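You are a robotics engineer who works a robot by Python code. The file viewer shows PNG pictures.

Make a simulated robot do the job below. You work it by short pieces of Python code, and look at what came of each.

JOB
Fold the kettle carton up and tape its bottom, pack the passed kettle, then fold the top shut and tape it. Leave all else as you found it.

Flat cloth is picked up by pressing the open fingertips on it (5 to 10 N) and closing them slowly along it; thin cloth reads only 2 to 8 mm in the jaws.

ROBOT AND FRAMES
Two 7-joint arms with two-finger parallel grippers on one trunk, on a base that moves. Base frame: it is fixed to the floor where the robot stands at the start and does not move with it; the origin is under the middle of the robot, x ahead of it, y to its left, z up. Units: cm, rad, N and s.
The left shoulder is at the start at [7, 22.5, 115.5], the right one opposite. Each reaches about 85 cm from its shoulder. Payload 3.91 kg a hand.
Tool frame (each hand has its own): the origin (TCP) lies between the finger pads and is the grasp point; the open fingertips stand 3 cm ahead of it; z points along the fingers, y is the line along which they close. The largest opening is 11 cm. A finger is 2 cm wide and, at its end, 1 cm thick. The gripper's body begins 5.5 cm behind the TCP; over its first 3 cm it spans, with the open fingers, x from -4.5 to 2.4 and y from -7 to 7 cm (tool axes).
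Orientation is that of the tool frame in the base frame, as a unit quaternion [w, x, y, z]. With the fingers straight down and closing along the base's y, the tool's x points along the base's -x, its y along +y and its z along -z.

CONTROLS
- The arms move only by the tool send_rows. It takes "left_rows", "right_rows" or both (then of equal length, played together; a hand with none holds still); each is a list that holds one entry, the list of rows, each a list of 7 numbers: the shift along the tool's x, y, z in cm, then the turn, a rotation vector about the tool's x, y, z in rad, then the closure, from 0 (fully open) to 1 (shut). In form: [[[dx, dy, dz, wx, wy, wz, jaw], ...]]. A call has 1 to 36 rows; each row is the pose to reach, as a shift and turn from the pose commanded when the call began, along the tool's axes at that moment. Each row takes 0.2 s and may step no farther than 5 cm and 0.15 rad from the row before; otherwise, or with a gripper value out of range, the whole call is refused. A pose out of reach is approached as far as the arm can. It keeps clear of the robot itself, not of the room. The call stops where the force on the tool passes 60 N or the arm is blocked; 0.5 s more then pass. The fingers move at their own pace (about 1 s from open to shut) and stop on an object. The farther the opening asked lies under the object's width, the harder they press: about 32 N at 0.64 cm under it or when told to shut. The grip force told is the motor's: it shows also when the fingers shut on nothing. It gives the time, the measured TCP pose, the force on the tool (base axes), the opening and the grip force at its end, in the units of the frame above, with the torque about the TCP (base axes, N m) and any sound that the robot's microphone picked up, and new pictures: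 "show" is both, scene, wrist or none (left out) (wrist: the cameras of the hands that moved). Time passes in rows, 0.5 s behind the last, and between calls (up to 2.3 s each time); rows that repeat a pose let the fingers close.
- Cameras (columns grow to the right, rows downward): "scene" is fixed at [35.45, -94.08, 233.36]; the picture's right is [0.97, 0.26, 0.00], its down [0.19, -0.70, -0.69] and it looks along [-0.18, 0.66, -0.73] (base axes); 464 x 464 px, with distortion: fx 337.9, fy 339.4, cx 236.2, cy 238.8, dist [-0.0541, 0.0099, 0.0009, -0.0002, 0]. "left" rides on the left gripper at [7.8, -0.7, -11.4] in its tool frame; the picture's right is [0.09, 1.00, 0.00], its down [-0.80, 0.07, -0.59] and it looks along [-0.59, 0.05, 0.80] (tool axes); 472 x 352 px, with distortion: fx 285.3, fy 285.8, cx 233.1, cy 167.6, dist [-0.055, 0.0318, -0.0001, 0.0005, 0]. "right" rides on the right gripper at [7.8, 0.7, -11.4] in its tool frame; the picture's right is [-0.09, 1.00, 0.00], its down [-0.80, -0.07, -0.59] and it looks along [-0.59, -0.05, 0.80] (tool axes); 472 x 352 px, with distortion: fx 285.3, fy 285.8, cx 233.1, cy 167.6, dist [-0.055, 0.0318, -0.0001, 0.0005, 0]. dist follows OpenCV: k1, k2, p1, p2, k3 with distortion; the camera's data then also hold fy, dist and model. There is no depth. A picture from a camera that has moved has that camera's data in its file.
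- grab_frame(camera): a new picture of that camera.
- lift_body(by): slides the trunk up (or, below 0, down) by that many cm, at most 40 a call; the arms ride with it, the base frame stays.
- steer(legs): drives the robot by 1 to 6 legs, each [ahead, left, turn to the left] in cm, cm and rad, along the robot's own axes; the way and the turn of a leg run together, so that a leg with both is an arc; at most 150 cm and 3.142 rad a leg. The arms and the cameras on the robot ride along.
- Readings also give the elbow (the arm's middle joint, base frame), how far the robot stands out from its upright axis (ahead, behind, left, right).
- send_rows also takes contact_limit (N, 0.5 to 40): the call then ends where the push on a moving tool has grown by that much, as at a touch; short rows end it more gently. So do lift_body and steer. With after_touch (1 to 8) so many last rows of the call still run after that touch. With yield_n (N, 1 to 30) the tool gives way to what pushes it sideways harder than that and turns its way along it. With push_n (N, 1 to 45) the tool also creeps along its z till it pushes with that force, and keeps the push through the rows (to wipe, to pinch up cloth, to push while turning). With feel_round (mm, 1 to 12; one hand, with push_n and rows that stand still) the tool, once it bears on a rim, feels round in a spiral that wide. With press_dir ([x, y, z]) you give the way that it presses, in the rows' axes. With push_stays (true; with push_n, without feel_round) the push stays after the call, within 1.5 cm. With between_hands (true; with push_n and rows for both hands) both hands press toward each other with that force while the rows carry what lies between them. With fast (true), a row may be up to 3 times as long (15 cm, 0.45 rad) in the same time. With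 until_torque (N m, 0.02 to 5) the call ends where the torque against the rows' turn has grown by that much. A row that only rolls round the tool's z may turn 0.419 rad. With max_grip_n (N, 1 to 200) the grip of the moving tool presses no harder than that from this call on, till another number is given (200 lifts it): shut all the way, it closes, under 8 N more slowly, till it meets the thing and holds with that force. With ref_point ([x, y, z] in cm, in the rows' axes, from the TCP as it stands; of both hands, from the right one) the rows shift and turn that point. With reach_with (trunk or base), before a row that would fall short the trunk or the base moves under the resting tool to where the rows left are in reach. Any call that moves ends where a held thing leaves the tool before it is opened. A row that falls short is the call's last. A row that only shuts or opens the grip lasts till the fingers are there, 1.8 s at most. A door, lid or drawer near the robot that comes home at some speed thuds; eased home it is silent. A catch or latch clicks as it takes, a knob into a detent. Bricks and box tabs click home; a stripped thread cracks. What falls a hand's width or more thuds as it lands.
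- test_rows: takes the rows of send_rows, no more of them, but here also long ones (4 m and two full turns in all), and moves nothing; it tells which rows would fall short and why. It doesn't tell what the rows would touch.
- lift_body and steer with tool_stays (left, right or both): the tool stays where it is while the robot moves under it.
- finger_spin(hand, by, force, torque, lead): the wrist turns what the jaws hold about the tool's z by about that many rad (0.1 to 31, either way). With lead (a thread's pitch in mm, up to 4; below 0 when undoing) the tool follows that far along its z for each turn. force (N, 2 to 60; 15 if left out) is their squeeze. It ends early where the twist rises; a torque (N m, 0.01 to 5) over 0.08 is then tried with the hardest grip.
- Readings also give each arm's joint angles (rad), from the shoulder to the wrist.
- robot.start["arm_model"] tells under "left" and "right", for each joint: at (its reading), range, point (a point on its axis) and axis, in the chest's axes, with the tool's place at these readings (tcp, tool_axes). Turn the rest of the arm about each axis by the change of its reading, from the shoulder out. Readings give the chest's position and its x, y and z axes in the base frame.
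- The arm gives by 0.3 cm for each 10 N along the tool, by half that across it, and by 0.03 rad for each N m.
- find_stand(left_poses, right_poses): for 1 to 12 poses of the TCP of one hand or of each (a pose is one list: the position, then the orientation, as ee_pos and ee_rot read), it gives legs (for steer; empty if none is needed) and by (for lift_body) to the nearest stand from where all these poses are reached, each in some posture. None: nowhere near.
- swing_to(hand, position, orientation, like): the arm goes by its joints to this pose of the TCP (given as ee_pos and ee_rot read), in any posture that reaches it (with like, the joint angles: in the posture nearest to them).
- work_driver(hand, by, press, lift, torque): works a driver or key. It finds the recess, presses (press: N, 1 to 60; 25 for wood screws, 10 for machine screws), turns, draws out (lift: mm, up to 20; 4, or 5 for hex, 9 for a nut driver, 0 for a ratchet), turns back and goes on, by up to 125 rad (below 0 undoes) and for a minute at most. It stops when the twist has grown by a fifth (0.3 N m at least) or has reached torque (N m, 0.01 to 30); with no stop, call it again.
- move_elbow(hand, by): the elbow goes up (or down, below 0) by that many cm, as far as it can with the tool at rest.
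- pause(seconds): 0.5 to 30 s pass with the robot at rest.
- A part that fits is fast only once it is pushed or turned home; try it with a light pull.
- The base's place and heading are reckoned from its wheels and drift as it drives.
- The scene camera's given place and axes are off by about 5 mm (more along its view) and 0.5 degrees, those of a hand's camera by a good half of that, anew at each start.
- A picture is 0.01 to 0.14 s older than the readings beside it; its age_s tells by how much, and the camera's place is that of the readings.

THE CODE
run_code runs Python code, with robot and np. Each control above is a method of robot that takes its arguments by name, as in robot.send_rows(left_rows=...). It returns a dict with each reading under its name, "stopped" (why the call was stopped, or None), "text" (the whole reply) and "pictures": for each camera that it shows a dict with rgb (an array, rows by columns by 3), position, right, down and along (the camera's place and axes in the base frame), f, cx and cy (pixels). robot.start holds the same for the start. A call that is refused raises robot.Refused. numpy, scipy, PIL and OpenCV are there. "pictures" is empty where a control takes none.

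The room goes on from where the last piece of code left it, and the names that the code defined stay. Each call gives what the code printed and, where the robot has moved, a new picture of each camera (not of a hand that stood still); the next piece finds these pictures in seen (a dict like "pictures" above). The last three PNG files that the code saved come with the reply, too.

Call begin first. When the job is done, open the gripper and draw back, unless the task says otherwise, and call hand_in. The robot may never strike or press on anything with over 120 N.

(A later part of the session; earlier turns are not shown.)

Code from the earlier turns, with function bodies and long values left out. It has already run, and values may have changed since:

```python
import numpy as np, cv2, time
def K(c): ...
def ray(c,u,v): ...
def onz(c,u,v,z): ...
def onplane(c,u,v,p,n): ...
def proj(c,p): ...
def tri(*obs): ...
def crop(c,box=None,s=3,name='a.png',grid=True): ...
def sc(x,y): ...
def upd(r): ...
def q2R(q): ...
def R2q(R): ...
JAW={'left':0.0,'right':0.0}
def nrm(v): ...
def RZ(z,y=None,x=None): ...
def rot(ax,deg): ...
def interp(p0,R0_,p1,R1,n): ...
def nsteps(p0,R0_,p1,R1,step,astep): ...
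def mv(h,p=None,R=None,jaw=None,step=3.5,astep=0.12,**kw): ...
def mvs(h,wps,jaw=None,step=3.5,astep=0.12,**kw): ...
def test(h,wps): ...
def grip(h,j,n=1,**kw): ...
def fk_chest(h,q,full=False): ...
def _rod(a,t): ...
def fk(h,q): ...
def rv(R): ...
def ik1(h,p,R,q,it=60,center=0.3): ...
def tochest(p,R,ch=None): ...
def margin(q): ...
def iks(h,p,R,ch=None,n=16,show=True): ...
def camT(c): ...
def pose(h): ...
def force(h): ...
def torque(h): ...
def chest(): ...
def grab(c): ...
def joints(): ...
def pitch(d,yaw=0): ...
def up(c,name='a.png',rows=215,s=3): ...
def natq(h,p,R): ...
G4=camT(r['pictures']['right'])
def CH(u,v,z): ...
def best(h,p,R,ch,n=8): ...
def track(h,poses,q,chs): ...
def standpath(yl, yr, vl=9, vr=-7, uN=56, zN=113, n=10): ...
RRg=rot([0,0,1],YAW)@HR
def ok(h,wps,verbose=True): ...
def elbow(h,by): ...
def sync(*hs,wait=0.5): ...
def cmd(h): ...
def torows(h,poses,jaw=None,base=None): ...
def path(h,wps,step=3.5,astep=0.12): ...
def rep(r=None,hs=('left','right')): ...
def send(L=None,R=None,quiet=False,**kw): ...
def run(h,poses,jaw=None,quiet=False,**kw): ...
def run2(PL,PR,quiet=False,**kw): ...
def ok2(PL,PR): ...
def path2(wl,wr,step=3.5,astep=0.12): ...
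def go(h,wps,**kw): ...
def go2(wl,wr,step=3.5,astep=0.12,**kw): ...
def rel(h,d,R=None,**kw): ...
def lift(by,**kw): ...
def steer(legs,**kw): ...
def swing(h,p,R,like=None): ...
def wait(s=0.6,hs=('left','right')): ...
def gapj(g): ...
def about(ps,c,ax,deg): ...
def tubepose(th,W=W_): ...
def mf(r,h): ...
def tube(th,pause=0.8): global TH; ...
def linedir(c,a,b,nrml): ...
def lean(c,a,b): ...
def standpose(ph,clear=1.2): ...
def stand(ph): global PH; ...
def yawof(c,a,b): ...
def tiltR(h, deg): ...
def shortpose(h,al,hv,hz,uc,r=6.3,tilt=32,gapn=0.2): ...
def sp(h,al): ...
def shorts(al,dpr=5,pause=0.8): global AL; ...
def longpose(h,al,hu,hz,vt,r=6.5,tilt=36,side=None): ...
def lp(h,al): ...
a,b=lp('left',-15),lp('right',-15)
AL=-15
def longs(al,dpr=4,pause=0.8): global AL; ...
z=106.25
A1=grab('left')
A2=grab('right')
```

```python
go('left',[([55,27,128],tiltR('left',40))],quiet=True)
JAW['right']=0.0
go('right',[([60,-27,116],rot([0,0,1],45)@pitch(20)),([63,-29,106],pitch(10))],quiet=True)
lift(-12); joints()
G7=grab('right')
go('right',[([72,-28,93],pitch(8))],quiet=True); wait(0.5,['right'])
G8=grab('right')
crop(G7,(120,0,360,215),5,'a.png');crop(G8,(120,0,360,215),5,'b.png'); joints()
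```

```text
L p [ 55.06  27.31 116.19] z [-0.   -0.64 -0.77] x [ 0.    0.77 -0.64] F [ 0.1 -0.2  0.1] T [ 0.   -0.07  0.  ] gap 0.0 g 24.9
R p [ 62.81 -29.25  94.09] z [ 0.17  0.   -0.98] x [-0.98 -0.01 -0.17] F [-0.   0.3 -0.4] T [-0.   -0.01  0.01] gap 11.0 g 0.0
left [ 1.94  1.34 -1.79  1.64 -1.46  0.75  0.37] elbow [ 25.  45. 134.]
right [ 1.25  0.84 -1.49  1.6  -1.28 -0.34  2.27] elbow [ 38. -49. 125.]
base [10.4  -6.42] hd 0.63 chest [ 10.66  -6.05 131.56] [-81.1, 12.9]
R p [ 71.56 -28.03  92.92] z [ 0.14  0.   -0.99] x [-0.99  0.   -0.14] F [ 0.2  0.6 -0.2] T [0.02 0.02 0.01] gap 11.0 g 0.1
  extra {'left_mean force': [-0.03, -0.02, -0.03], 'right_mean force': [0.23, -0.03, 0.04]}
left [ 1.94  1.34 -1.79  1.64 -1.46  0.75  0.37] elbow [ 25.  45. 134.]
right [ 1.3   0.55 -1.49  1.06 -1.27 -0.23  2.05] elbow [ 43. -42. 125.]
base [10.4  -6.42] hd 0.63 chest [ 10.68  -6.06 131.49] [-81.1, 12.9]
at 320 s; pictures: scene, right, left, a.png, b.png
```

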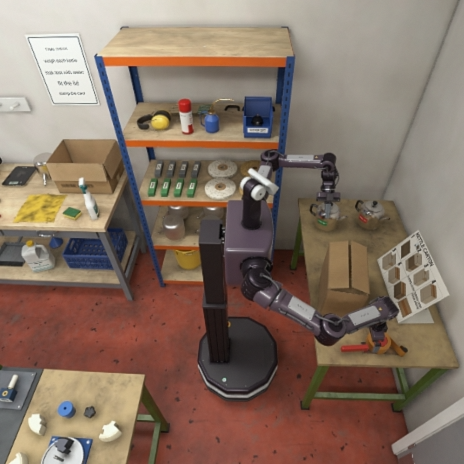

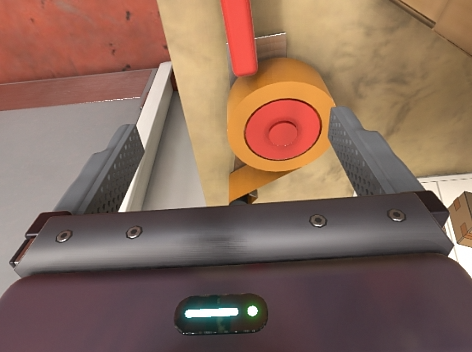

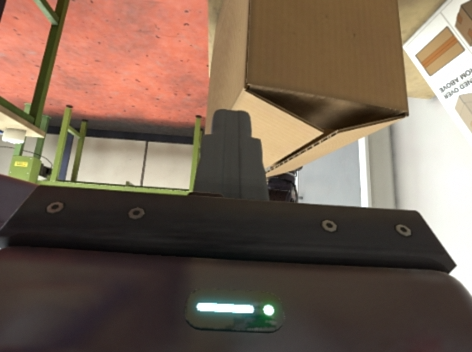

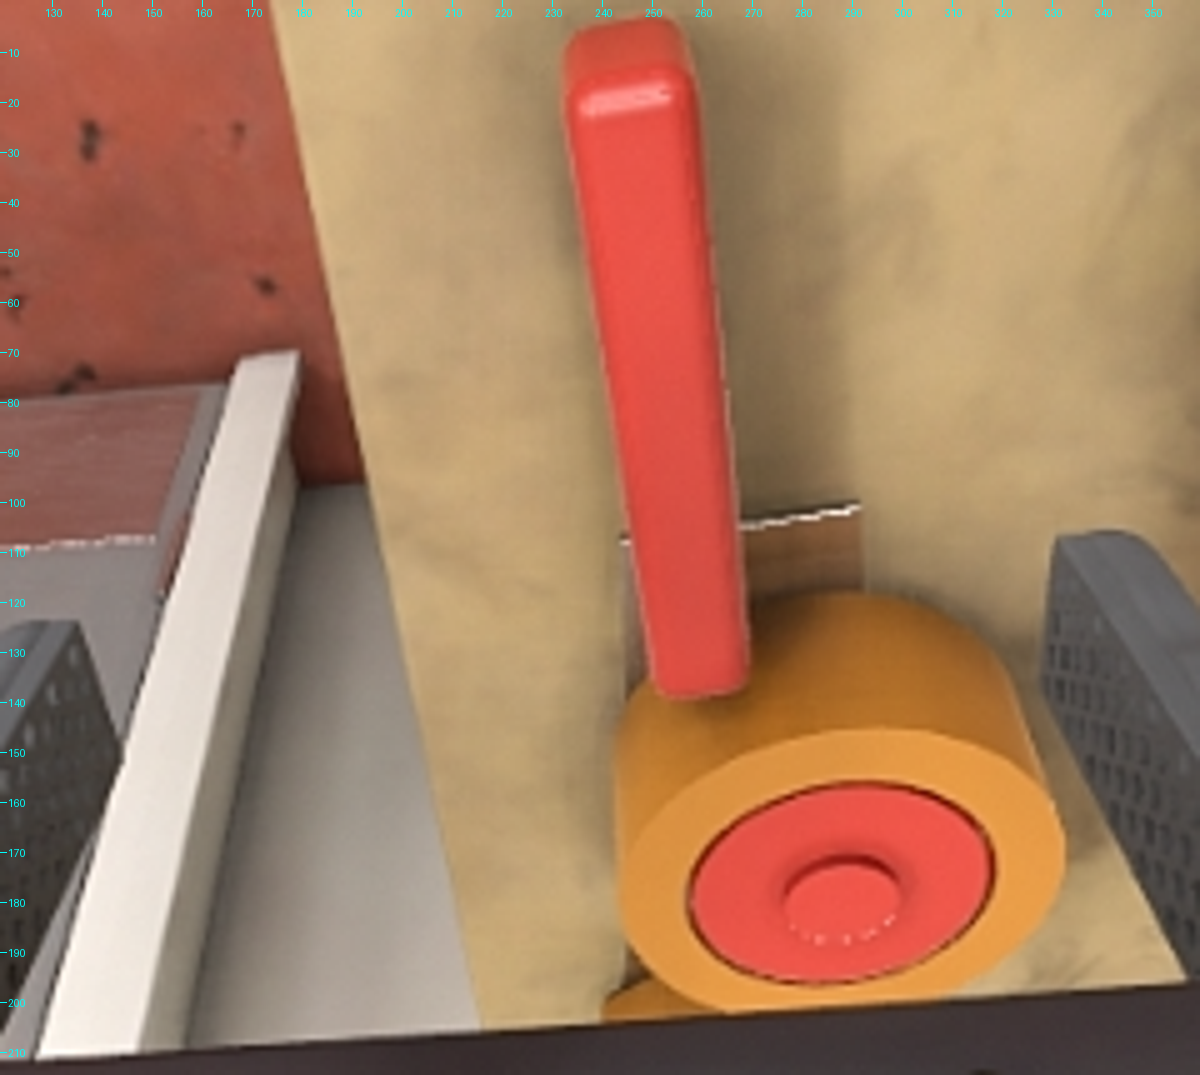

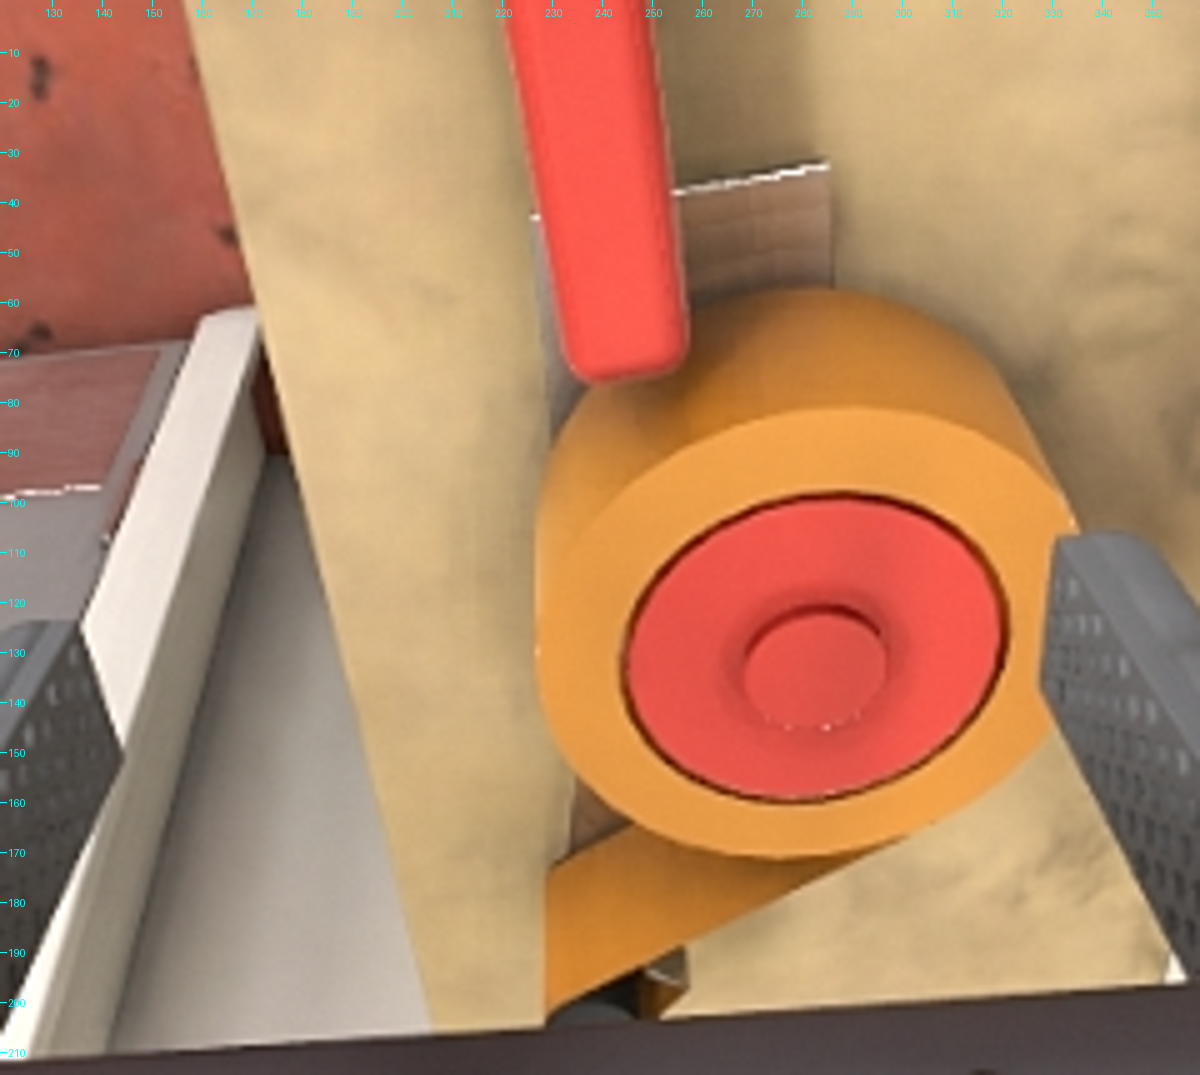

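```python
Rs=rot([0,1,0],-18)@tiltR('right',8)
go('right',[([70,-33,95],rot([0,0,1],45)@pitch(15)),([80,-33,88],Rs)],quiet=True); wait(0.5,['right'])
G9=grab('right'); crop(G9,(0,0,472,215),3,'a.png'); joints()
```

```text
R p [ 80.16 -32.78  88.06] z [ 0.3   0.14 -0.94] x [ 0.04 -0.99 -0.14] F [ 0.7 -0.5 -0.4] T [-0.02  0.04  0.  ] gap 11.0 g 0.0
  extra {'left_mean force': [-0.29, 0.17, -0.03], 'right_mean force': [-0.23, 0.04, -0.38]}
left [ 1.94  1.34 -1.79  1.64 -1.46  0.75  0.37] elbow [ 25.  45. 134.]
right [ 1.32  0.39 -1.87  0.57 -0.81  0.24  0.32] elbow [ 45. -38. 124.]
base [10.4  -6.42] hd 0.63 chest [ 10.8   -6.08 131.54] [-81.1, 12.9]
at 324 s; pictures: scene, right, a.png
```

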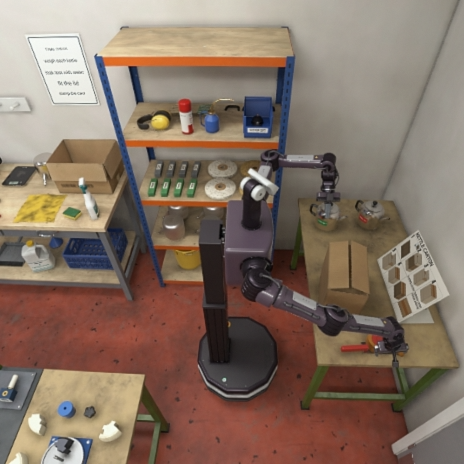

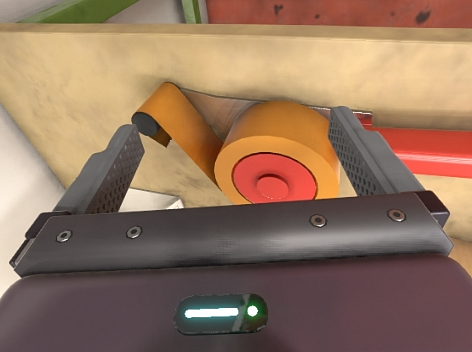

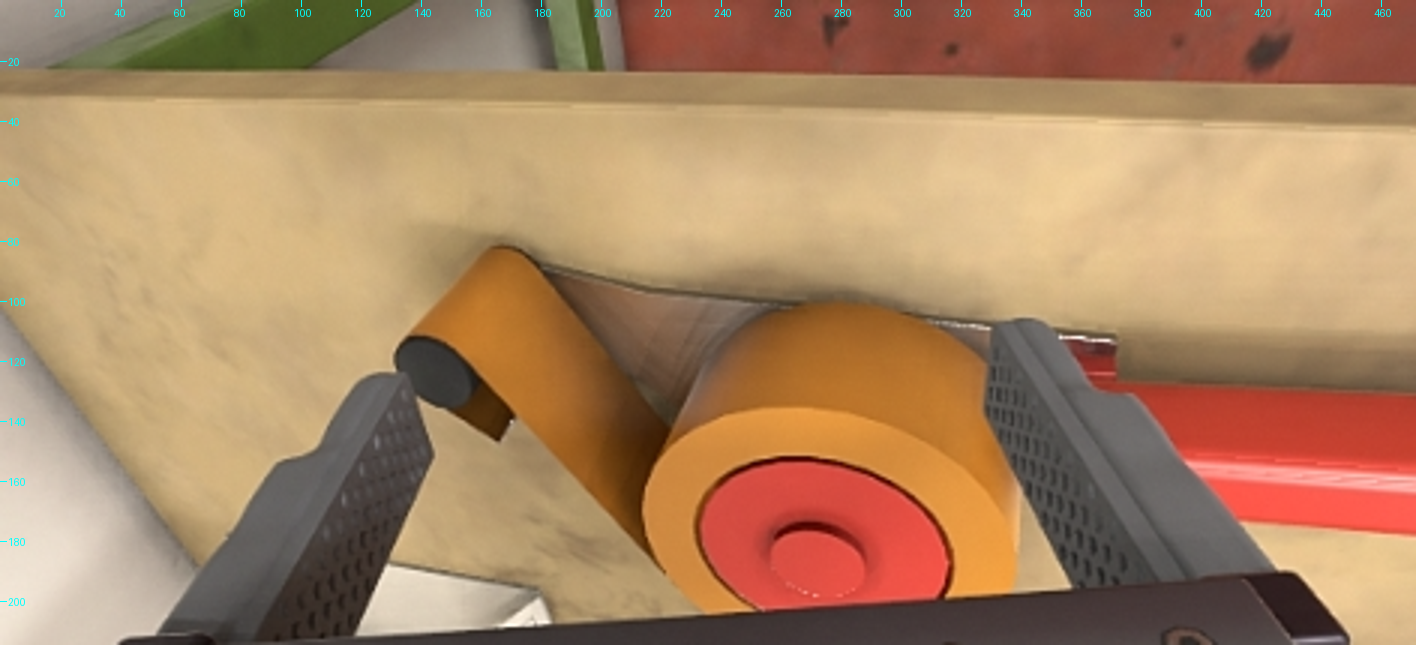

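```python
crop(G9,(120,70,220,170),10,'a.png')
print('knob',tri((G7,287.5,180.5),(G8,282.3,133.7),(G9,271.5,187.5)))
print('plate corner -v',tri((G7,243.7,107.7),(G8,225.7,43),(G9,371,112.7)))
print('blade tip',tri((G8,256.3,195.5),(G9,166,146.3)),'blade root',tri((G8,247.5,193),(G9,170.5,139.5)))
for z in (80.8,81.2): print(z,'roller',onz(G9,144.5,123.5,z),'old',onz(G4,191.6,148.7,z),'old blade tip',onz(G4,213.5,135.5,z),'root',onz(G4,200.5,131,z),'old knob',onz(G4,222.3,31,z+0.5), 'roller edge',onz(G4,179.5,147,z),onz(G4,203.8,150,z))
for z in (79.6,80): print(z,'handle',onz(G7,245,18,z),onz(G7,259.5,138,z),onz(G8,244,75,z),'sides',onz(G7,233,20,z),onz(G7,258.3,20,z),'G9',onz(G9,440,175,z),onz(G9,440,158,z))
print('handle low edge',onplane(G9,440,129,[0,-28.4,0],[0,1,0]),'top edge',onplane(G9,440,158,[0,-28.3,0],[0,1,0]))
print('roll edge',[onz(G8,u,v,80.9) for u,v in [(227,130),(290,81),(275,171)]])
print('table edge',onz(G9,100,32.5,75.9),onz(G9,400,40.5,75.9))
```

```text
knob (array([ 79.39, -23.91,  81.56]), [0.06, 0.1, 0.15])
plate corner -v (array([ 72.39, -28.56,  76.07]), [0.1, 0.13, 0.19])
blade tip (array([ 88.74, -26.7 ,  81.24]), [0.16, 0.16]) blade root (array([ 87.94, -27.72,  81.42]), [0.15, 0.15])
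80.8 roller [ 90.7  -28.46  80.8 ] old [ 91.49 -26.83  80.8 ] old blade tip [ 89.84 -24.45  80.8 ] root [ 89.1  -25.54  80.8 ] old knob [ 79.65 -22.53  81.3 ] roller edge [ 91.1  -27.94  80.8 ] [ 91.83 -25.68  80.8 ]
81.2 roller [ 90.35 -28.79  81.2 ] old [ 91.01 -26.72  81.2 ] old blade tip [ 89.4  -24.39  81.2 ] root [ 88.68 -25.45  81.2 ] old knob [ 79.43 -22.51  81.7 ] roller edge [ 90.63 -27.8   81.2 ] [ 91.35 -25.59  81.2 ]
79.6 handle [ 61.24 -27.99  79.6 ] [ 74.01 -27.04  79.6 ] [ 73.97 -27.21  79.6 ] sides [ 61.31 -28.96  79.6 ] [ 61.48 -26.93  79.6 ] G9 [ 67.25 -25.88  79.6 ] [ 67.84 -27.49  79.6 ]
80 handle [ 61.1 -28.   80. ] [ 73.66 -27.07  80.  ] [ 73.77 -27.22  80.  ] sides [ 61.17 -28.96  80.  ] [ 61.34 -26.96  80.  ] G9 [ 67.45 -26.25  80.  ] [ 68.03 -27.82  80.  ]
handle low edge [ 67.79 -28.4   77.41] top edge [ 68.31 -28.3   80.59]
roll edge [array([ 78.83, -29.23,  80.9 ]), array([ 74.24, -23.37,  80.9 ]), array([ 84.94, -24.53,  80.9 ])]
table edge [ 96.13 -34.26  75.9 ] [ 71.95 -34.07  75.9 ]
at 324 s; pictures: a.png
```

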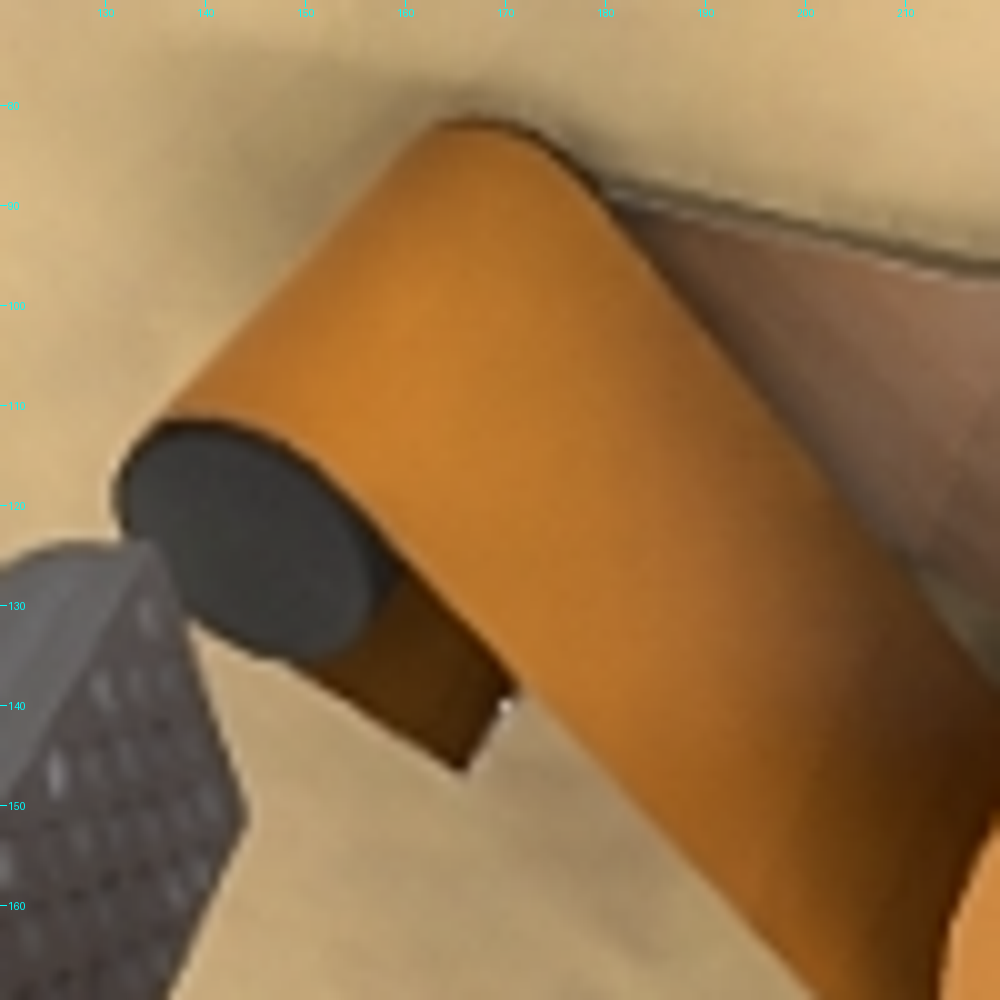

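```python
# gun frame: origin roller centre (mid tape); g1 to the handle's end, g2 trailing side (roll), g3 knob side
def gun_tool(pit,d=20.3,off=2.9,up=0.6):
    a=np.radians(pit)
    z=np.array([-np.sin(a),0,-np.cos(a)]); x=np.array([np.cos(a),0,-np.sin(a)])
    return x,z
# on the table: g1=-u, g2=+v, g3=+z  -> (g1,g2,g3) is left handed, so keep g2 as the negative of the frame's y
def gunframe(g1,g3):
    g1=nrm(g1); g3=nrm(g3); return np.stack([g1,np.cross(g3,g1),g3],1)   # y = leading side
def tool_in_gun(pit,d=20.3,off=2.9,upz=0.6):
    x,z=gun_tool(pit); return np.array([d,-off,upz]),RZ(z,x=x)
def boxframe(yaw): return rot([0,0,1],yaw)   # columns a, s, up
def gunpose(c,yaw,s,z,beta,TG,a=0):
    B=boxframe(yaw); b=np.radians(beta)
    G=gunframe(B@[0,np.sin(b),np.cos(b)],-B[:,0]); o=np.array(c,float)+B@[a,s,z]
    return o+G@TG[0],G@TG[1]
def holdR(yaw,rel_yaw=45,pit=25,xup=True):
    y=np.radians(yaw+rel_yaw); p=np.radians(pit)
    return RZ([np.cos(y)*np.cos(p),np.sin(y)*np.cos(p),-np.sin(p)],x=[0,0,1 if xup else -1])
print(gunframe([-1,0,0],[0,0,1]))
c=[65,1,106.25]
for pit in (35,45):
  TG=tool_in_gun(pit)
  for chz in (135,143.5):
    print('pit',pit,'chest',chz)
    for s,z,be in [(-15.7,-6,0),(0,1.1,0),(14.6,1.1,45),(15.7,-6,45)]:
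        print('  ',s,z,be,best('left',*gunpose(c,-10,s,z,be,TG),CH(10.6,-6.1,chz),n=8))
for xup in (True,False):
  for chz in (135,143.5):
    print('hold',xup,chz,best('right',[63.5,4,108],holdR(-10,xup=xup),CH(10.6,-6.1,chz),n=12))
```

```text
[[-1.  0.  0.]
 [ 0. -1.  0.]
 [ 0.  0.  1.]]
pit 35 chest 135
   -15.7 -6 0 [(0.38, [0.8, 0.1, -1.1, 1.9, 0.1, -1.6, -2.2], [40.0, 17.0, 116.0]), (0.27, [2.1, -0.1, -1.9, 1.8, -1.2, -0.5, 0.2], [43.0, 11.0, 150.0])]
   0 1.1 0 [(0.33, [2.2, 0.5, -1.9, 2.1, -1.1, -0.5, -0.2], [39.0, 30.0, 150.0]), (0.02, [0.8, 0.3, -0.9, 2.1, 1.0, -1.8, 3.0], [40.0, 24.0, 116.0])]
   14.6 1.1 45 [(0.7, [1.6, 1.5, -1.6, 1.8, -0.4, 0.3, -0.8], [21.0, 46.0, 135.0]), (0.69, [-0.3, 1.8, 0.1, 1.8, -0.2, 0.3, -0.7], [21.0, 45.0, 141.0])]
   15.7 -6 45 [(0.79, [0.2, 1.3, -0.3, 1.7, -0.5, 0.3, -1.1], [21.0, 45.0, 128.0]), (0.77, [1.1, 1.5, -1.4, 1.7, -0.3, 0.3, -0.9], [21.0, 46.0, 134.0])]
pit 35 chest 143.5
   -15.7 -6 0 [(0.54, [0.8, 0.2, -1.4, 1.8, 0.2, -1.5, -2.1], [40.0, 20.0, 124.0]), (0.2, [1.7, -0.0, -1.8, 1.7, -1.3, -0.9, -0.0], [47.0, 13.0, 147.0])]
   0 1.1 0 [(0.4, [0.4, 0.2, -0.4, 2.1, -0.8, -1.5, -1.9], [31.0, 22.0, 118.0]), (0.36, [0.4, 0.3, -0.5, 2.1, -0.3, -1.5, -2.4], [30.0, 23.0, 117.0])]
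   14.6 1.1 45 [(0.76, [0.9, 1.5, -1.2, 1.8, -0.2, 0.3, -0.9], [22.0, 46.0, 141.0]), (0.76, [1.5, 1.5, -1.8, 1.8, -0.2, 0.3, -0.9], [22.0, 46.0, 143.0])]
   15.7 -6 45 [(0.89, [0.7, 1.4, -1.1, 1.6, -0.2, 0.3, -1.0], [23.0, 45.0, 138.0]), (0.88, [1.1, 1.4, -1.6, 1.6, -0.0, 0.3, -1.0], [24.0, 45.0, 141.0])]
pit 45 chest 135
   -15.7 -6 0 [(0.33, [2.2, -0.1, -1.9, 1.7, -1.1, -0.3, 0.1], [42.0, 12.0, 151.0]), (0.27, [0.7, -0.1, -0.9, 1.8, -0.2, -1.7, -2.2], [37.0, 12.0, 113.0])]
   0 1.1 0 [(0.33, [2.3, 0.5, -1.9, 2.0, -1.1, -0.2, -0.2], [39.0, 29.0, 152.0]), (0.13, [0.6, -0.1, -0.3, 2.1, -0.3, -1.9, -2.7], [34.0, 11.0, 111.0])]
   14.6 1.1 45 [(0.83, [1.7, 1.4, -1.6, 1.7, -0.6, 0.5, -0.9], [23.0, 46.0, 136.0]), (0.7, [1.2, 1.4, -1.0, 1.7, -0.8, 0.4, -1.0], [24.0, 45.0, 134.0])]
   15.7 -6 45 [(0.84, [0.9, 1.4, -1.0, 1.6, -0.6, 0.5, -1.0], [24.0, 45.0, 132.0]), (0.6, [0.5, 1.3, -0.4, 1.6, -0.9, 0.4, -1.2], [24.0, 44.0, 127.0])]
pit 45 chest 143.5
   -15.7 -6 0 [(0.45, [0.7, 0.1, -1.1, 1.8, 0.1, -1.6, -2.3], [37.0, 17.0, 121.0]), (0.43, [0.7, 0.0, -0.9, 1.8, -0.6, -1.6, -1.7], [37.0, 16.0, 121.0])]
   0 1.1 0 [(0.35, [2.0, 0.5, -1.9, 2.0, -1.1, -0.5, -0.3], [42.0, 29.0, 154.0]), (0.1, [0.6, 0.3, -0.9, 2.0, 1.1, -1.7, 2.9], [36.0, 22.0, 121.0])]
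   14.6 1.1 45 [(0.69, [0.5, 1.3, -0.5, 1.6, -0.8, 0.4, -1.2], [24.0, 45.0, 136.0]), (0.42, [-0.7, 2.0, 0.2, 1.7, 0.1, 0.5, -0.6], [27.0, 44.0, 151.0])]
   15.7 -6 45 [(0.99, [1.0, 1.3, -1.3, 1.5, -0.4, 0.5, -1.1], [25.0, 45.0, 139.0]), (0.12, [-1.0, 2.1, 0.2, 1.5, 0.4, 0.5, -0.5], [31.0, 42.0, 150.0])]
hold True 135 [(0.69, [1.0, 0.5, -1.6, 1.8, 0.0, -0.8, -1.9], [41.0, -41.0, 121.0]), (0.1, [-0.0, -0.2, -0.5, 1.8, 0.0, -0.8, 2.9], [18.0, -21.0, 106.0])]
hold True 143.5 [(0.81, [0.8, 0.4, -1.5, 1.6, 0.2, -0.6, -2.2], [37.0, -39.0, 123.0]), (0.1, [-0.1, -0.2, -0.5, 1.6, -0.1, -0.6, 2.9], [17.0, -22.0, 114.0])]
hold False 135 [(0.69, [0.6, 0.4, -1.2, 1.8, 0.0, -0.8, 0.8], [34.0, -38.0, 112.0])]
hold False 143.5 [(0.62, [0.3, 0.2, -0.9, 1.6, 0.1, -0.6, 0.4], [27.0, -34.0, 115.0])]
at 324 s; pictures: none, as the robot has not moved
```

```python
go('right',[([70,-33,96],rot([0,0,1],45)@pitch(20)),([56,-30,96],pitch(60))],quiet=True)
elbow('right',-15)
Rn=pitch(70,-10)
go('right',[([44,-22,91],pitch(68,-5)),([44,3,89],Rn)],quiet=True); wait(0.5,['right']); joints()
N1=grab('right'); crop(N1,(0,0,472,215),3,'a.png')
```

```text
right [-0.52  0.54 -0.21  2.2   0.26 -0.62  0.4 ] elbow [  6. -44. 108.]
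TEST: right hand would fall short: row 5 (row 5: the arm would meet the robot's body; short by 4.0 cm and 0.017 rad; another posture of the arm reaches the last pose; with reach_with the robot looks for a place from which the rows are in reach)
Traceback (most recent call last):
  File "code62", line 5, in <module>
    go('right',[([44,-22,91],pitch(68,-5)),([44,3,89],Rn)],quiet=True); wait(0.5,['right']); joints()
    ~~^^^^^^^^^^^^^^^^^^^^^^^^^^^^^^^^^^^^^^^^^^^^^^^^^^^^^^^^^^^^^^^^
  File "code27", line 73, in go
    if not ok(h,wps): raise RuntimeError('not in reach')
                      ^^^^^^^^^^^^^^^^^^^^^^^^^^^^^^^^^^
RuntimeError: not in reach
at 332 s; pictures: scene, right
```

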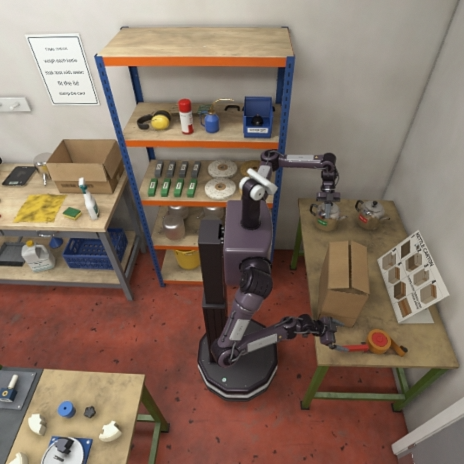

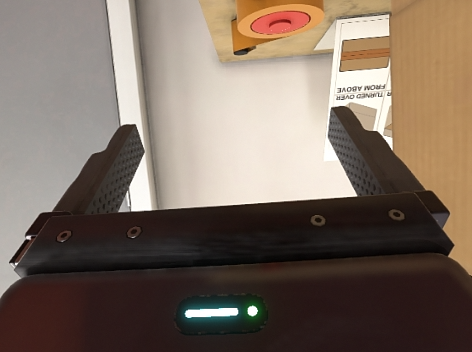

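```python
JAW['right']=1.0
go('right',[([45,-26,92],rot([0,0,1],15)@RZ([1,0,-.3],x=[0,-1,-.6])),([42,-16,89],RRg),([45,-3,88.5],RRg)],quiet=True); wait(0.5,['right']); joints()
N1=grab('right')
r=mv('right',[53,-3,88.5],None,step=0.6,contact_limit=4); wait(0.5,['right'])
go('right',[([44,-6,88.5],None)],quiet=True)
A1=grab('left');S=grab('scene')
crop(A1,(150,0,472,215),4,'a.png');crop(S,(285,220,420,370),7,'c.png')
```

```text
R p [45.04 -2.8  88.47] z [0.85 0.53 0.  ] x [ 0.53 -0.85 -0.01] F [ 0.3 -0.6 -0.9] T [-0.04 -0.04  0.  ] gap 0.0 g 25.4
  extra {'left_mean force': [-0.03, 0.16, 0.11], 'right_mean force': [0.56, 0.36, -0.02]}
left [ 1.94  1.33 -1.79  1.63 -1.46  0.76  0.37] elbow [ 25.  45. 134.]
right [-0.33  0.37 -0.94  1.66  0.47  0.39 -1.44] elbow [  9. -38. 104.]
base [10.4  -6.42] hd 0.74 chest [ 10.41  -5.95 131.52] [-81.1, 12.9]
R p [53.16 -2.72 88.49] z [0.85 0.53 0.  ] x [ 0.53 -0.85 -0.01] F [-1.2 -0.2  1.1] T [ 0.05 -0.01  0.02] gap 0.0 g 24.9
R p [53.16 -2.72 88.48] z [0.85 0.53 0.  ] x [ 0.53 -0.85 -0.01] F [-0.3  0.5  0.6] T [-0.01  0.    0.01] gap 0.0 g 24.9
  extra {'left_mean force': [-0.04, 0.6, -0.15], 'right_mean force': [-0.42, -0.2, 0.34]}
at 342 s; pictures: scene, right, a.png, c.png
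```

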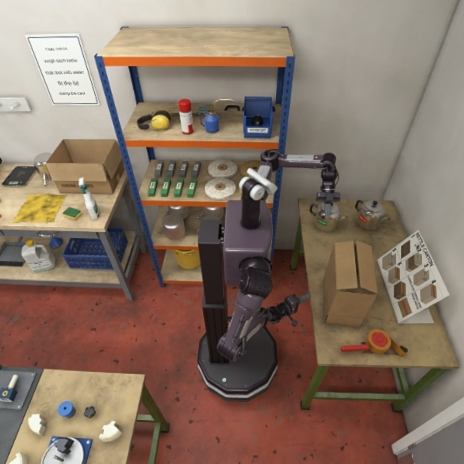

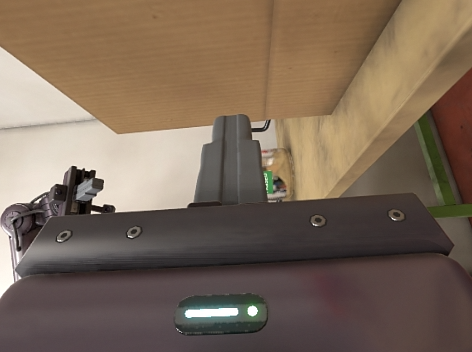

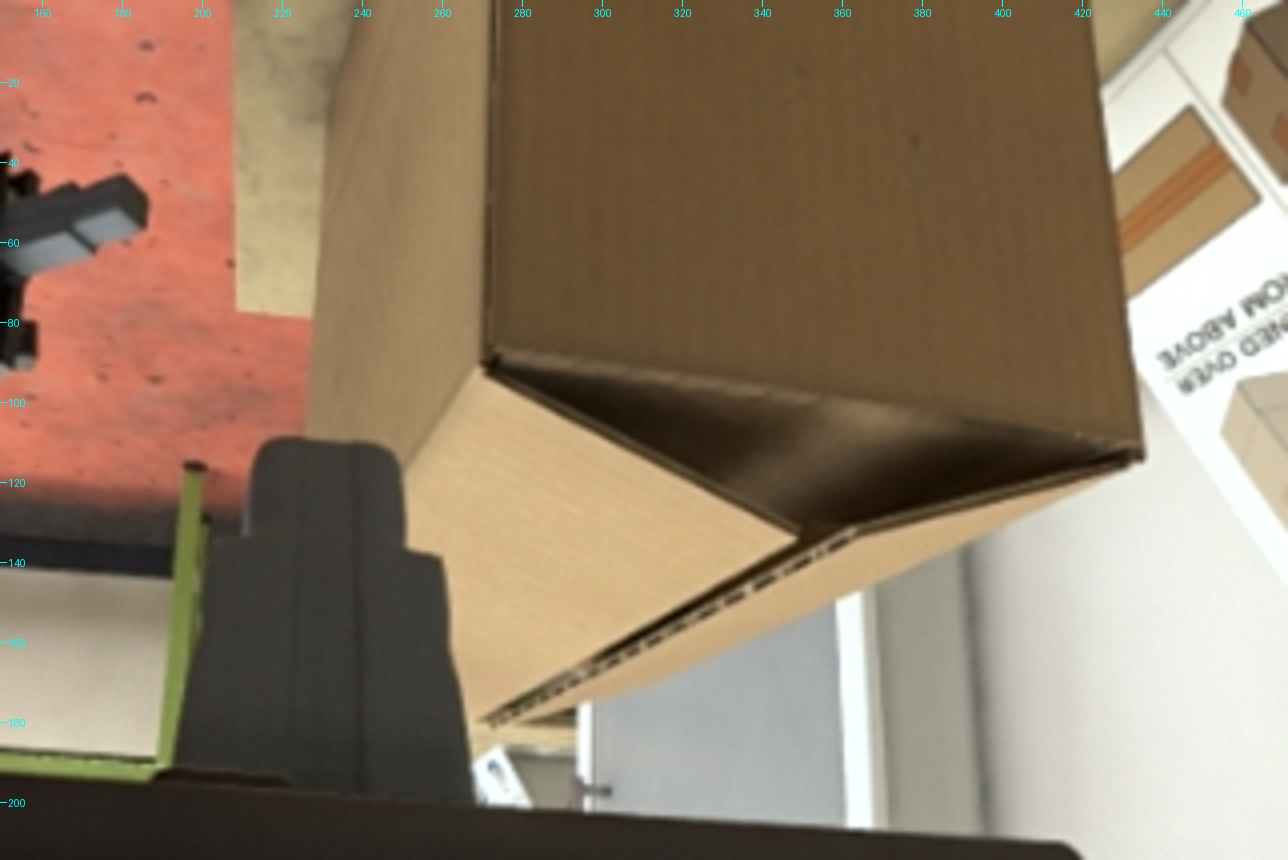

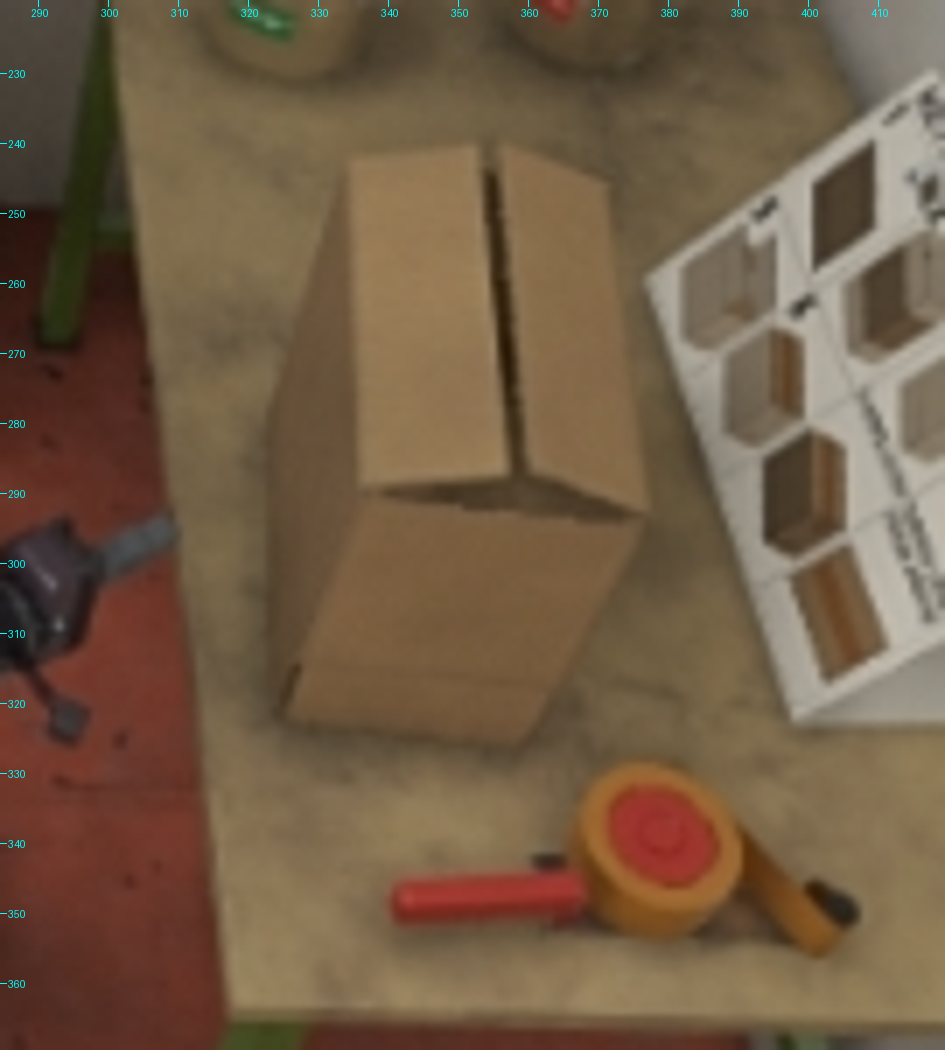

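```python
go('right',[([42,-28,96],RRg)],quiet=True)
JAW['left']=gapj(6)
go('left',[([55,22,124],tiltR('left',45)),([62,14,122],rot([0,0,1],-20)@pitch(60)@rot([0,0,1],0))],quiet=True); joints()
steer([[0,-30,0]]); joints()
```

```text
left [ 1.86  1.4  -1.72  2.33 -0.71 -0.41  1.99] elbow [ 23.  46. 134.]
right [-0.79  1.1  -0.53  2.01  0.73  0.54 -0.93] elbow [  9. -55. 120.]
base [10.4  -6.42] hd 0.63 chest [ 10.44  -6.16 132.06] [-81.1, 12.9]
L p [ 62.18 -16.27 121.91] z [ 0.82 -0.29 -0.49] x [-0.47  0.17 -0.87] F [ 0.  -0.4  1.1] T [ 0.02 -0.   -0.03] gap 5.97 g 0.0
R p [ 42.45 -58.34  96.08] z [ 0.85  0.53 -0.  ] x [ 0.53 -0.85 -0.  ] F [0.1 0.1 0.5] T [ 0.02 -0.    0.  ] gap 0.0 g 24.8
left [ 1.86  1.4  -1.71  2.33 -0.71 -0.41  2.  ] elbow [ 24.  15. 134.]
right [-0.79  1.1  -0.53  2.01  0.73  0.54 -0.93] elbow [  9. -85. 121.]
base [ 10.6  -36.62] hd 0.46 chest [ 10.48 -36.83 132.01] [-81.5, 12.5]
at 351 s; pictures: scene, right, left
```

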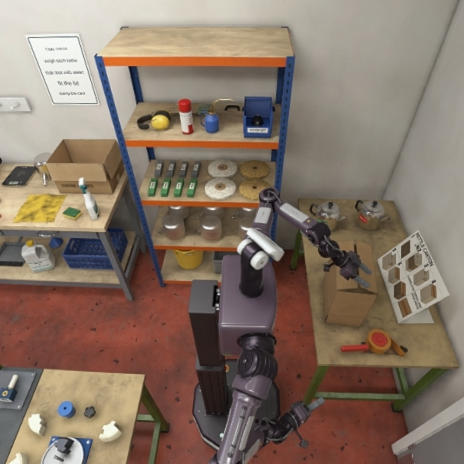

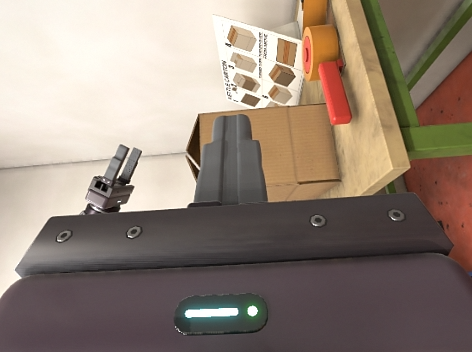

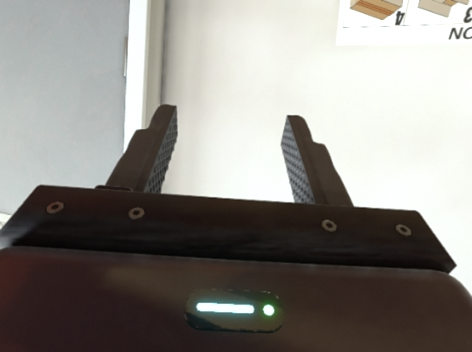

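```python
go('left',[([62,-30,116],pitch(55,0)),([62,-30,102],pitch(40,0))],quiet=True); joints()
go('left',[([60,-29,92],pitch(22,2))],quiet=True); wait(0.5,['left']); joints()
H1=grab('left')
go('left',[([65,-28.5,87],pitch(30,4))],quiet=True); wait(0.5,['left']); joints()
H2=grab('left')
crop(H1,(120,0,360,215),4,'a.png');crop(H2,(120,0,360,215),4,'b.png')
```

```text
TEST: left hand would fall short: row 2, 3 (row 2: joint 5, 7 at its end (1 is at the shoulder); short by 1.8 cm and 0.052 rad; another posture of the arm reaches the last pose; with reach_with the robot looks for a place from which the rows are in reach)
Traceback (most recent call last):
  File "code65", line 2, in <module>
    go('left',[([62,-30,116],pitch(55,0)),([62,-30,102],pitch(40,0))],quiet=True); joints()
    ~~^^^^^^^^^^^^^^^^^^^^^^^^^^^^^^^^^^^^^^^^^^^^^^^^^^^^^^^^^^^^^^^^^^^^^^^^^^^
  File "code27", line 73, in go
    if not ok(h,wps): raise RuntimeError('not in reach')
                      ^^^^^^^^^^^^^^^^^^^^^^^^^^^^^^^^^^
RuntimeError: not in reach
at 351 s; pictures: scene
```

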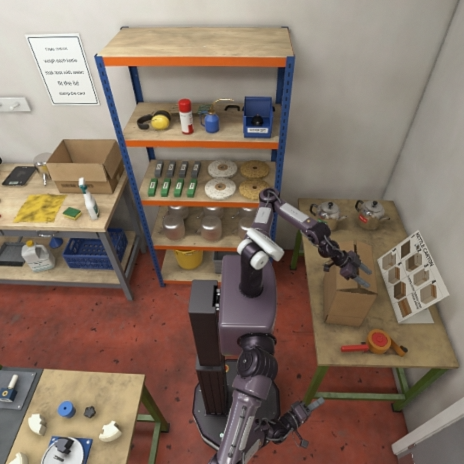

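```python
go('left',[([64,-26,118],pitch(60,-15))],quiet=True)
elbow('left',-22); sync('left')
go('left',[([62,-30,102],pitch(40,0))],quiet=True); joints()
go('left',[([60,-29,92],pitch(22,2))],quiet=True); wait(0.5,['left']); joints()
H1=grab('left')
go('left',[([65,-28.5,87],pitch(30,4))],quiet=True); wait(0.5,['left']); joints()
H2=grab('left')
crop(H1,(120,0,360,215),4,'a.png');crop(H2,(120,0,360,215),4,'b.png')
```

```text
left [ 0.65  0.65 -0.49  2.21 -1.19 -1.03  1.8 ] elbow [ 33.   4. 114.]
left [ 0.46  0.31 -0.6   1.91 -1.24 -1.45  1.89] elbow [ 31.  -6. 107.]
right [-0.8   1.1  -0.53  2.02  0.73  0.54 -0.93] elbow [  9. -86. 120.]
base [ 10.6  -36.62] hd 0.46 chest [ 10.78 -37.04 131.99] [-81.5, 12.5]
L p [ 59.99 -29.06  92.28] z [ 0.37  0.01 -0.93] x [-0.93 -0.03 -0.37] F [-0.7 -0.1  0.4] T [ 0.   -0.03 -0.02] gap 5.97 g 0.0
  extra {'left_mean force': [0.25, 0.19, -0.46], 'right_mean force': [0.04, 0.16, -0.01]}
left [ 0.29  0.15 -0.42  1.68 -1.2  -1.47  1.65] elbow [ 27. -10. 104.]
right [-0.79  1.1  -0.54  2.01  0.72  0.54 -0.93] elbow [  9. -86. 121.]
base [ 10.61 -36.62] hd 0.46 chest [ 10.62 -36.98 132.14] [-81.5, 12.5]
L p [ 64.95 -28.3   87.37] z [ 0.5   0.03 -0.87] x [-0.86 -0.06 -0.5 ] F [ 0.4  0.3 -0.1] T [ 0.02 -0.02 -0.01] gap 5.97 g 0.1
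  extra {'left_mean force': [0.34, 0.25, -0.09], 'right_mean force': [-0.12, 0.12, 0.0]}
left [ 0.55  0.43 -0.95  1.53 -0.62 -1.13  1.61] elbow [ 32.  -3. 109.]
right [-0.79  1.1  -0.54  2.01  0.73  0.54 -0.93] elbow [  9. -86. 121.]
base [ 10.61 -36.61] hd 0.46 chest [ 10.65 -36.95 132.14] [-81.5, 12.5]
at 360 s; pictures: scene, left, a.png, b.png
```

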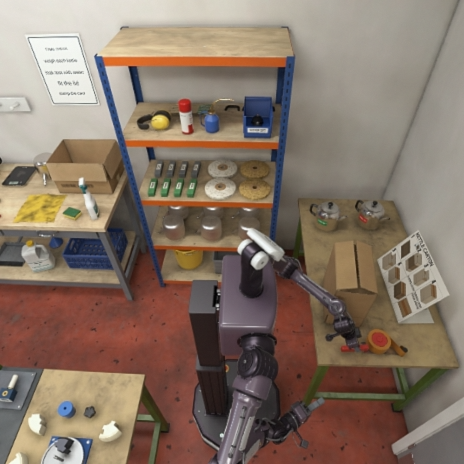

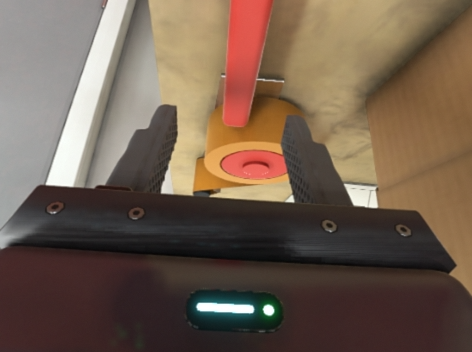

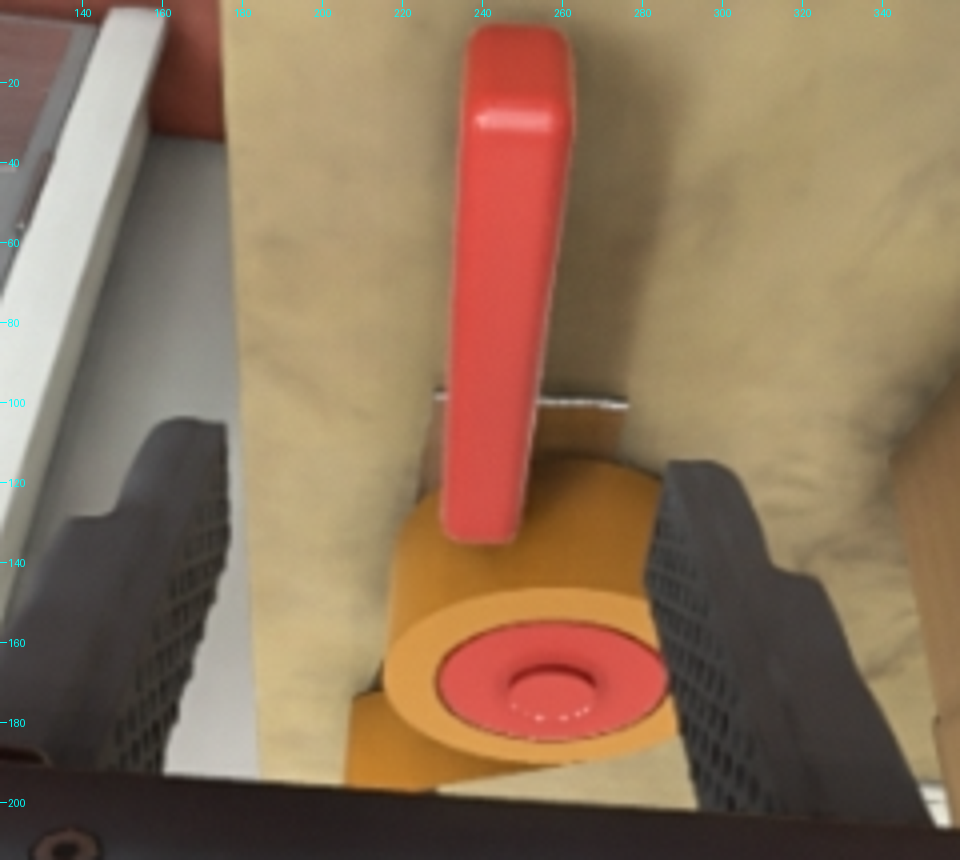

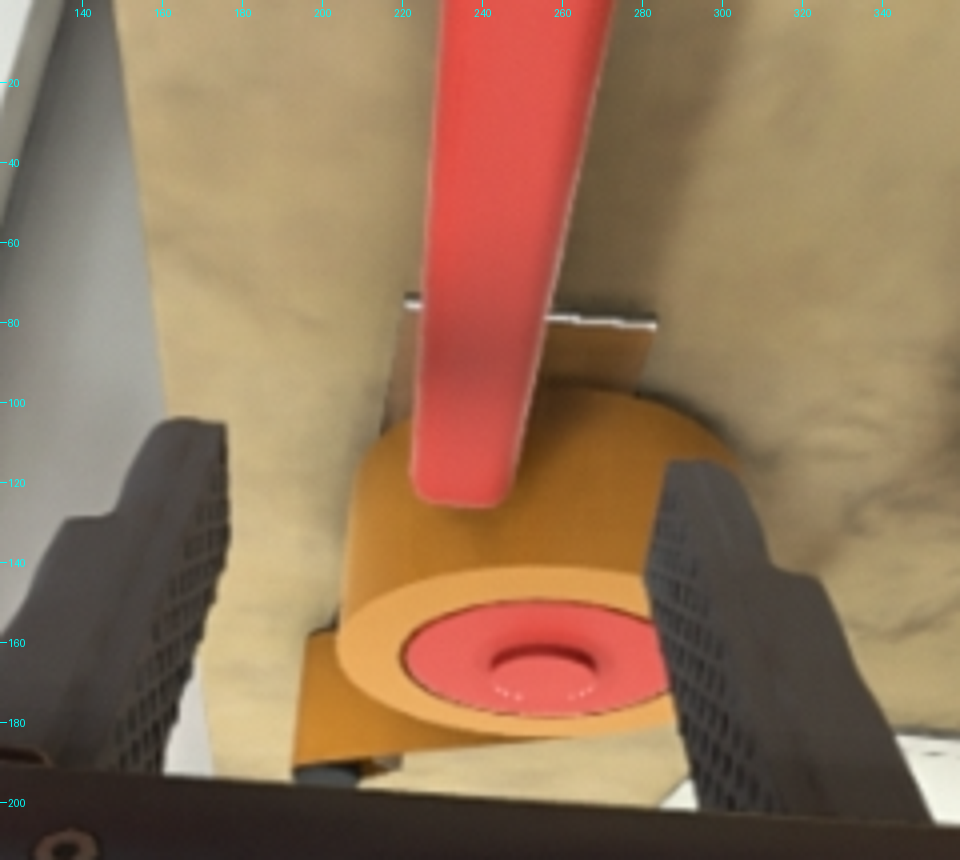

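```python
print('plate corners',tri((H1,228.5,98.5),(H2,220.5,75)),tri((H1,276,100.7),(H2,283.3,80.7)))
print(onz(H1,228.5,98.5,76.1),onz(H2,220.5,75,76.1),onz(H1,276,100.7,76.1),onz(H2,283.3,80.7,76.1))
z=80.1
for c,pts in((H1,[(234,40),(261,40),(230,128),(249.3,129)]),(H2,[(229.7,1),(272.5,1),(222.3,115),(248.3,117)])):
    P_=[onz(c,*p,z) for p in pts]; a=(P_[0]+P_[1])/2;b=(P_[2]+P_[3])/2
    print(a,b,'w',np.linalg.norm(P_[0]-P_[1]).round(2),'yaw',np.degrees(np.arctan2(b[1]-a[1],b[0]-a[0])).round(1))
print('front top',tri((H1,239,135),(H2,235,126)),'knob',tri((H1,257,173.3),(H2,255,169)),onz(H1,257,173.3,81.56),onz(H2,255,169,81.56))
print('roller',onz(H2,201.5,193,81.3),'blade tip',onz(H2,219.5,191,81.2))
print('table edge',onz(H1,174.5,1,75.9),onz(H1,184,190,75.9))
```

```text
plate corners (array([ 72.14, -28.75,  76.19]), [0.09, 0.09]) (array([ 69.91, -23.84,  77.91]), [0.07, 0.07])
[ 72.23 -28.83  76.1 ] [ 72.25 -28.66  76.1 ] [ 71.74 -23.38  76.1 ] [ 71.87 -23.11  76.1 ]
[ 61.83 -28.24  80.1 ] [ 72.53 -27.4   80.1 ] w 2.08 yaw 4.5
[ 62.1  -27.96  80.1 ] [ 72.31 -27.17  80.1 ] w 2.13 yaw 4.5
front top (array([ 72.56, -27.28,  80.94]), [0.16, 0.16]) knob (array([ 78.4 , -24.27,  81.98]), [0.12, 0.12]) [ 79.17 -24.24  81.56] [ 79.29 -23.96  81.56]
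roller [ 89.58 -29.05  81.3 ] blade tip [ 88.37 -26.74  81.2 ]
table edge [ 61.86 -34.47  75.9 ] [ 97.06 -34.7   75.9 ]
at 360 s; pictures: none, as the robot has not moved
```

```python
RG=pitch(40,4.5); pG=np.array([70.0,-27.45,79.5])
JAW['left']=gapj(4.5)
go('left',[(pG-5*RG[:,2],RG)],quiet=True)
r=mv('left',pG,RG,step=0.6,contact_limit=4)
if not r.get('stopped'):
    wait(0.5,['left'])
    grip('left',gapj(2.6),2,quiet=True); grip('left',1.0,4); wait(0.6,['left'])
    H3=grab('left'); crop(H3,(100,0,360,215),4,'a.png')
```

```text
L p [ 69.97 -27.4   79.68] z [ 0.64  0.05 -0.77] x [-0.76 -0.06 -0.64] F [-0.5 -0.4  0. ] T [-0.01  0.01 -0.01] gap 4.48 g 0.1
L p [ 69.97 -27.41  79.7 ] z [ 0.64  0.05 -0.77] x [-0.76 -0.06 -0.64] F [-0.  -0.2  0.4] T [-0.02 -0.04 -0.03] gap 4.48 g 0.1
  extra {'left_mean force': [-0.18, 0.16, -0.21], 'right_mean force': [-0.04, 0.27, -0.53]}
L p [ 69.98 -27.41  79.62] z [ 0.64  0.05 -0.77] x [-0.77 -0.06 -0.64] F [-0.6 -0.8  0.3] T [0.06 0.24 0.01] gap 2.17 g 32.1
  extra {'left_mean force': [0.01, -0.19, 0.54], 'right_mean force': [0.03, 0.11, -0.02]}
L p [ 69.99 -27.41  79.62] z [ 0.64  0.05 -0.77] x [-0.77 -0.06 -0.64] F [1.2 0.3 0.1] T [ 0.02  0.2  -0.04] gap 2.17 g 32.2
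  extra {'left_mean force': [-0.36, 0.01, 0.81], 'right_mean force': [0.14, 0.18, -0.08]}
at 367 s; pictures: scene, left, a.png
```

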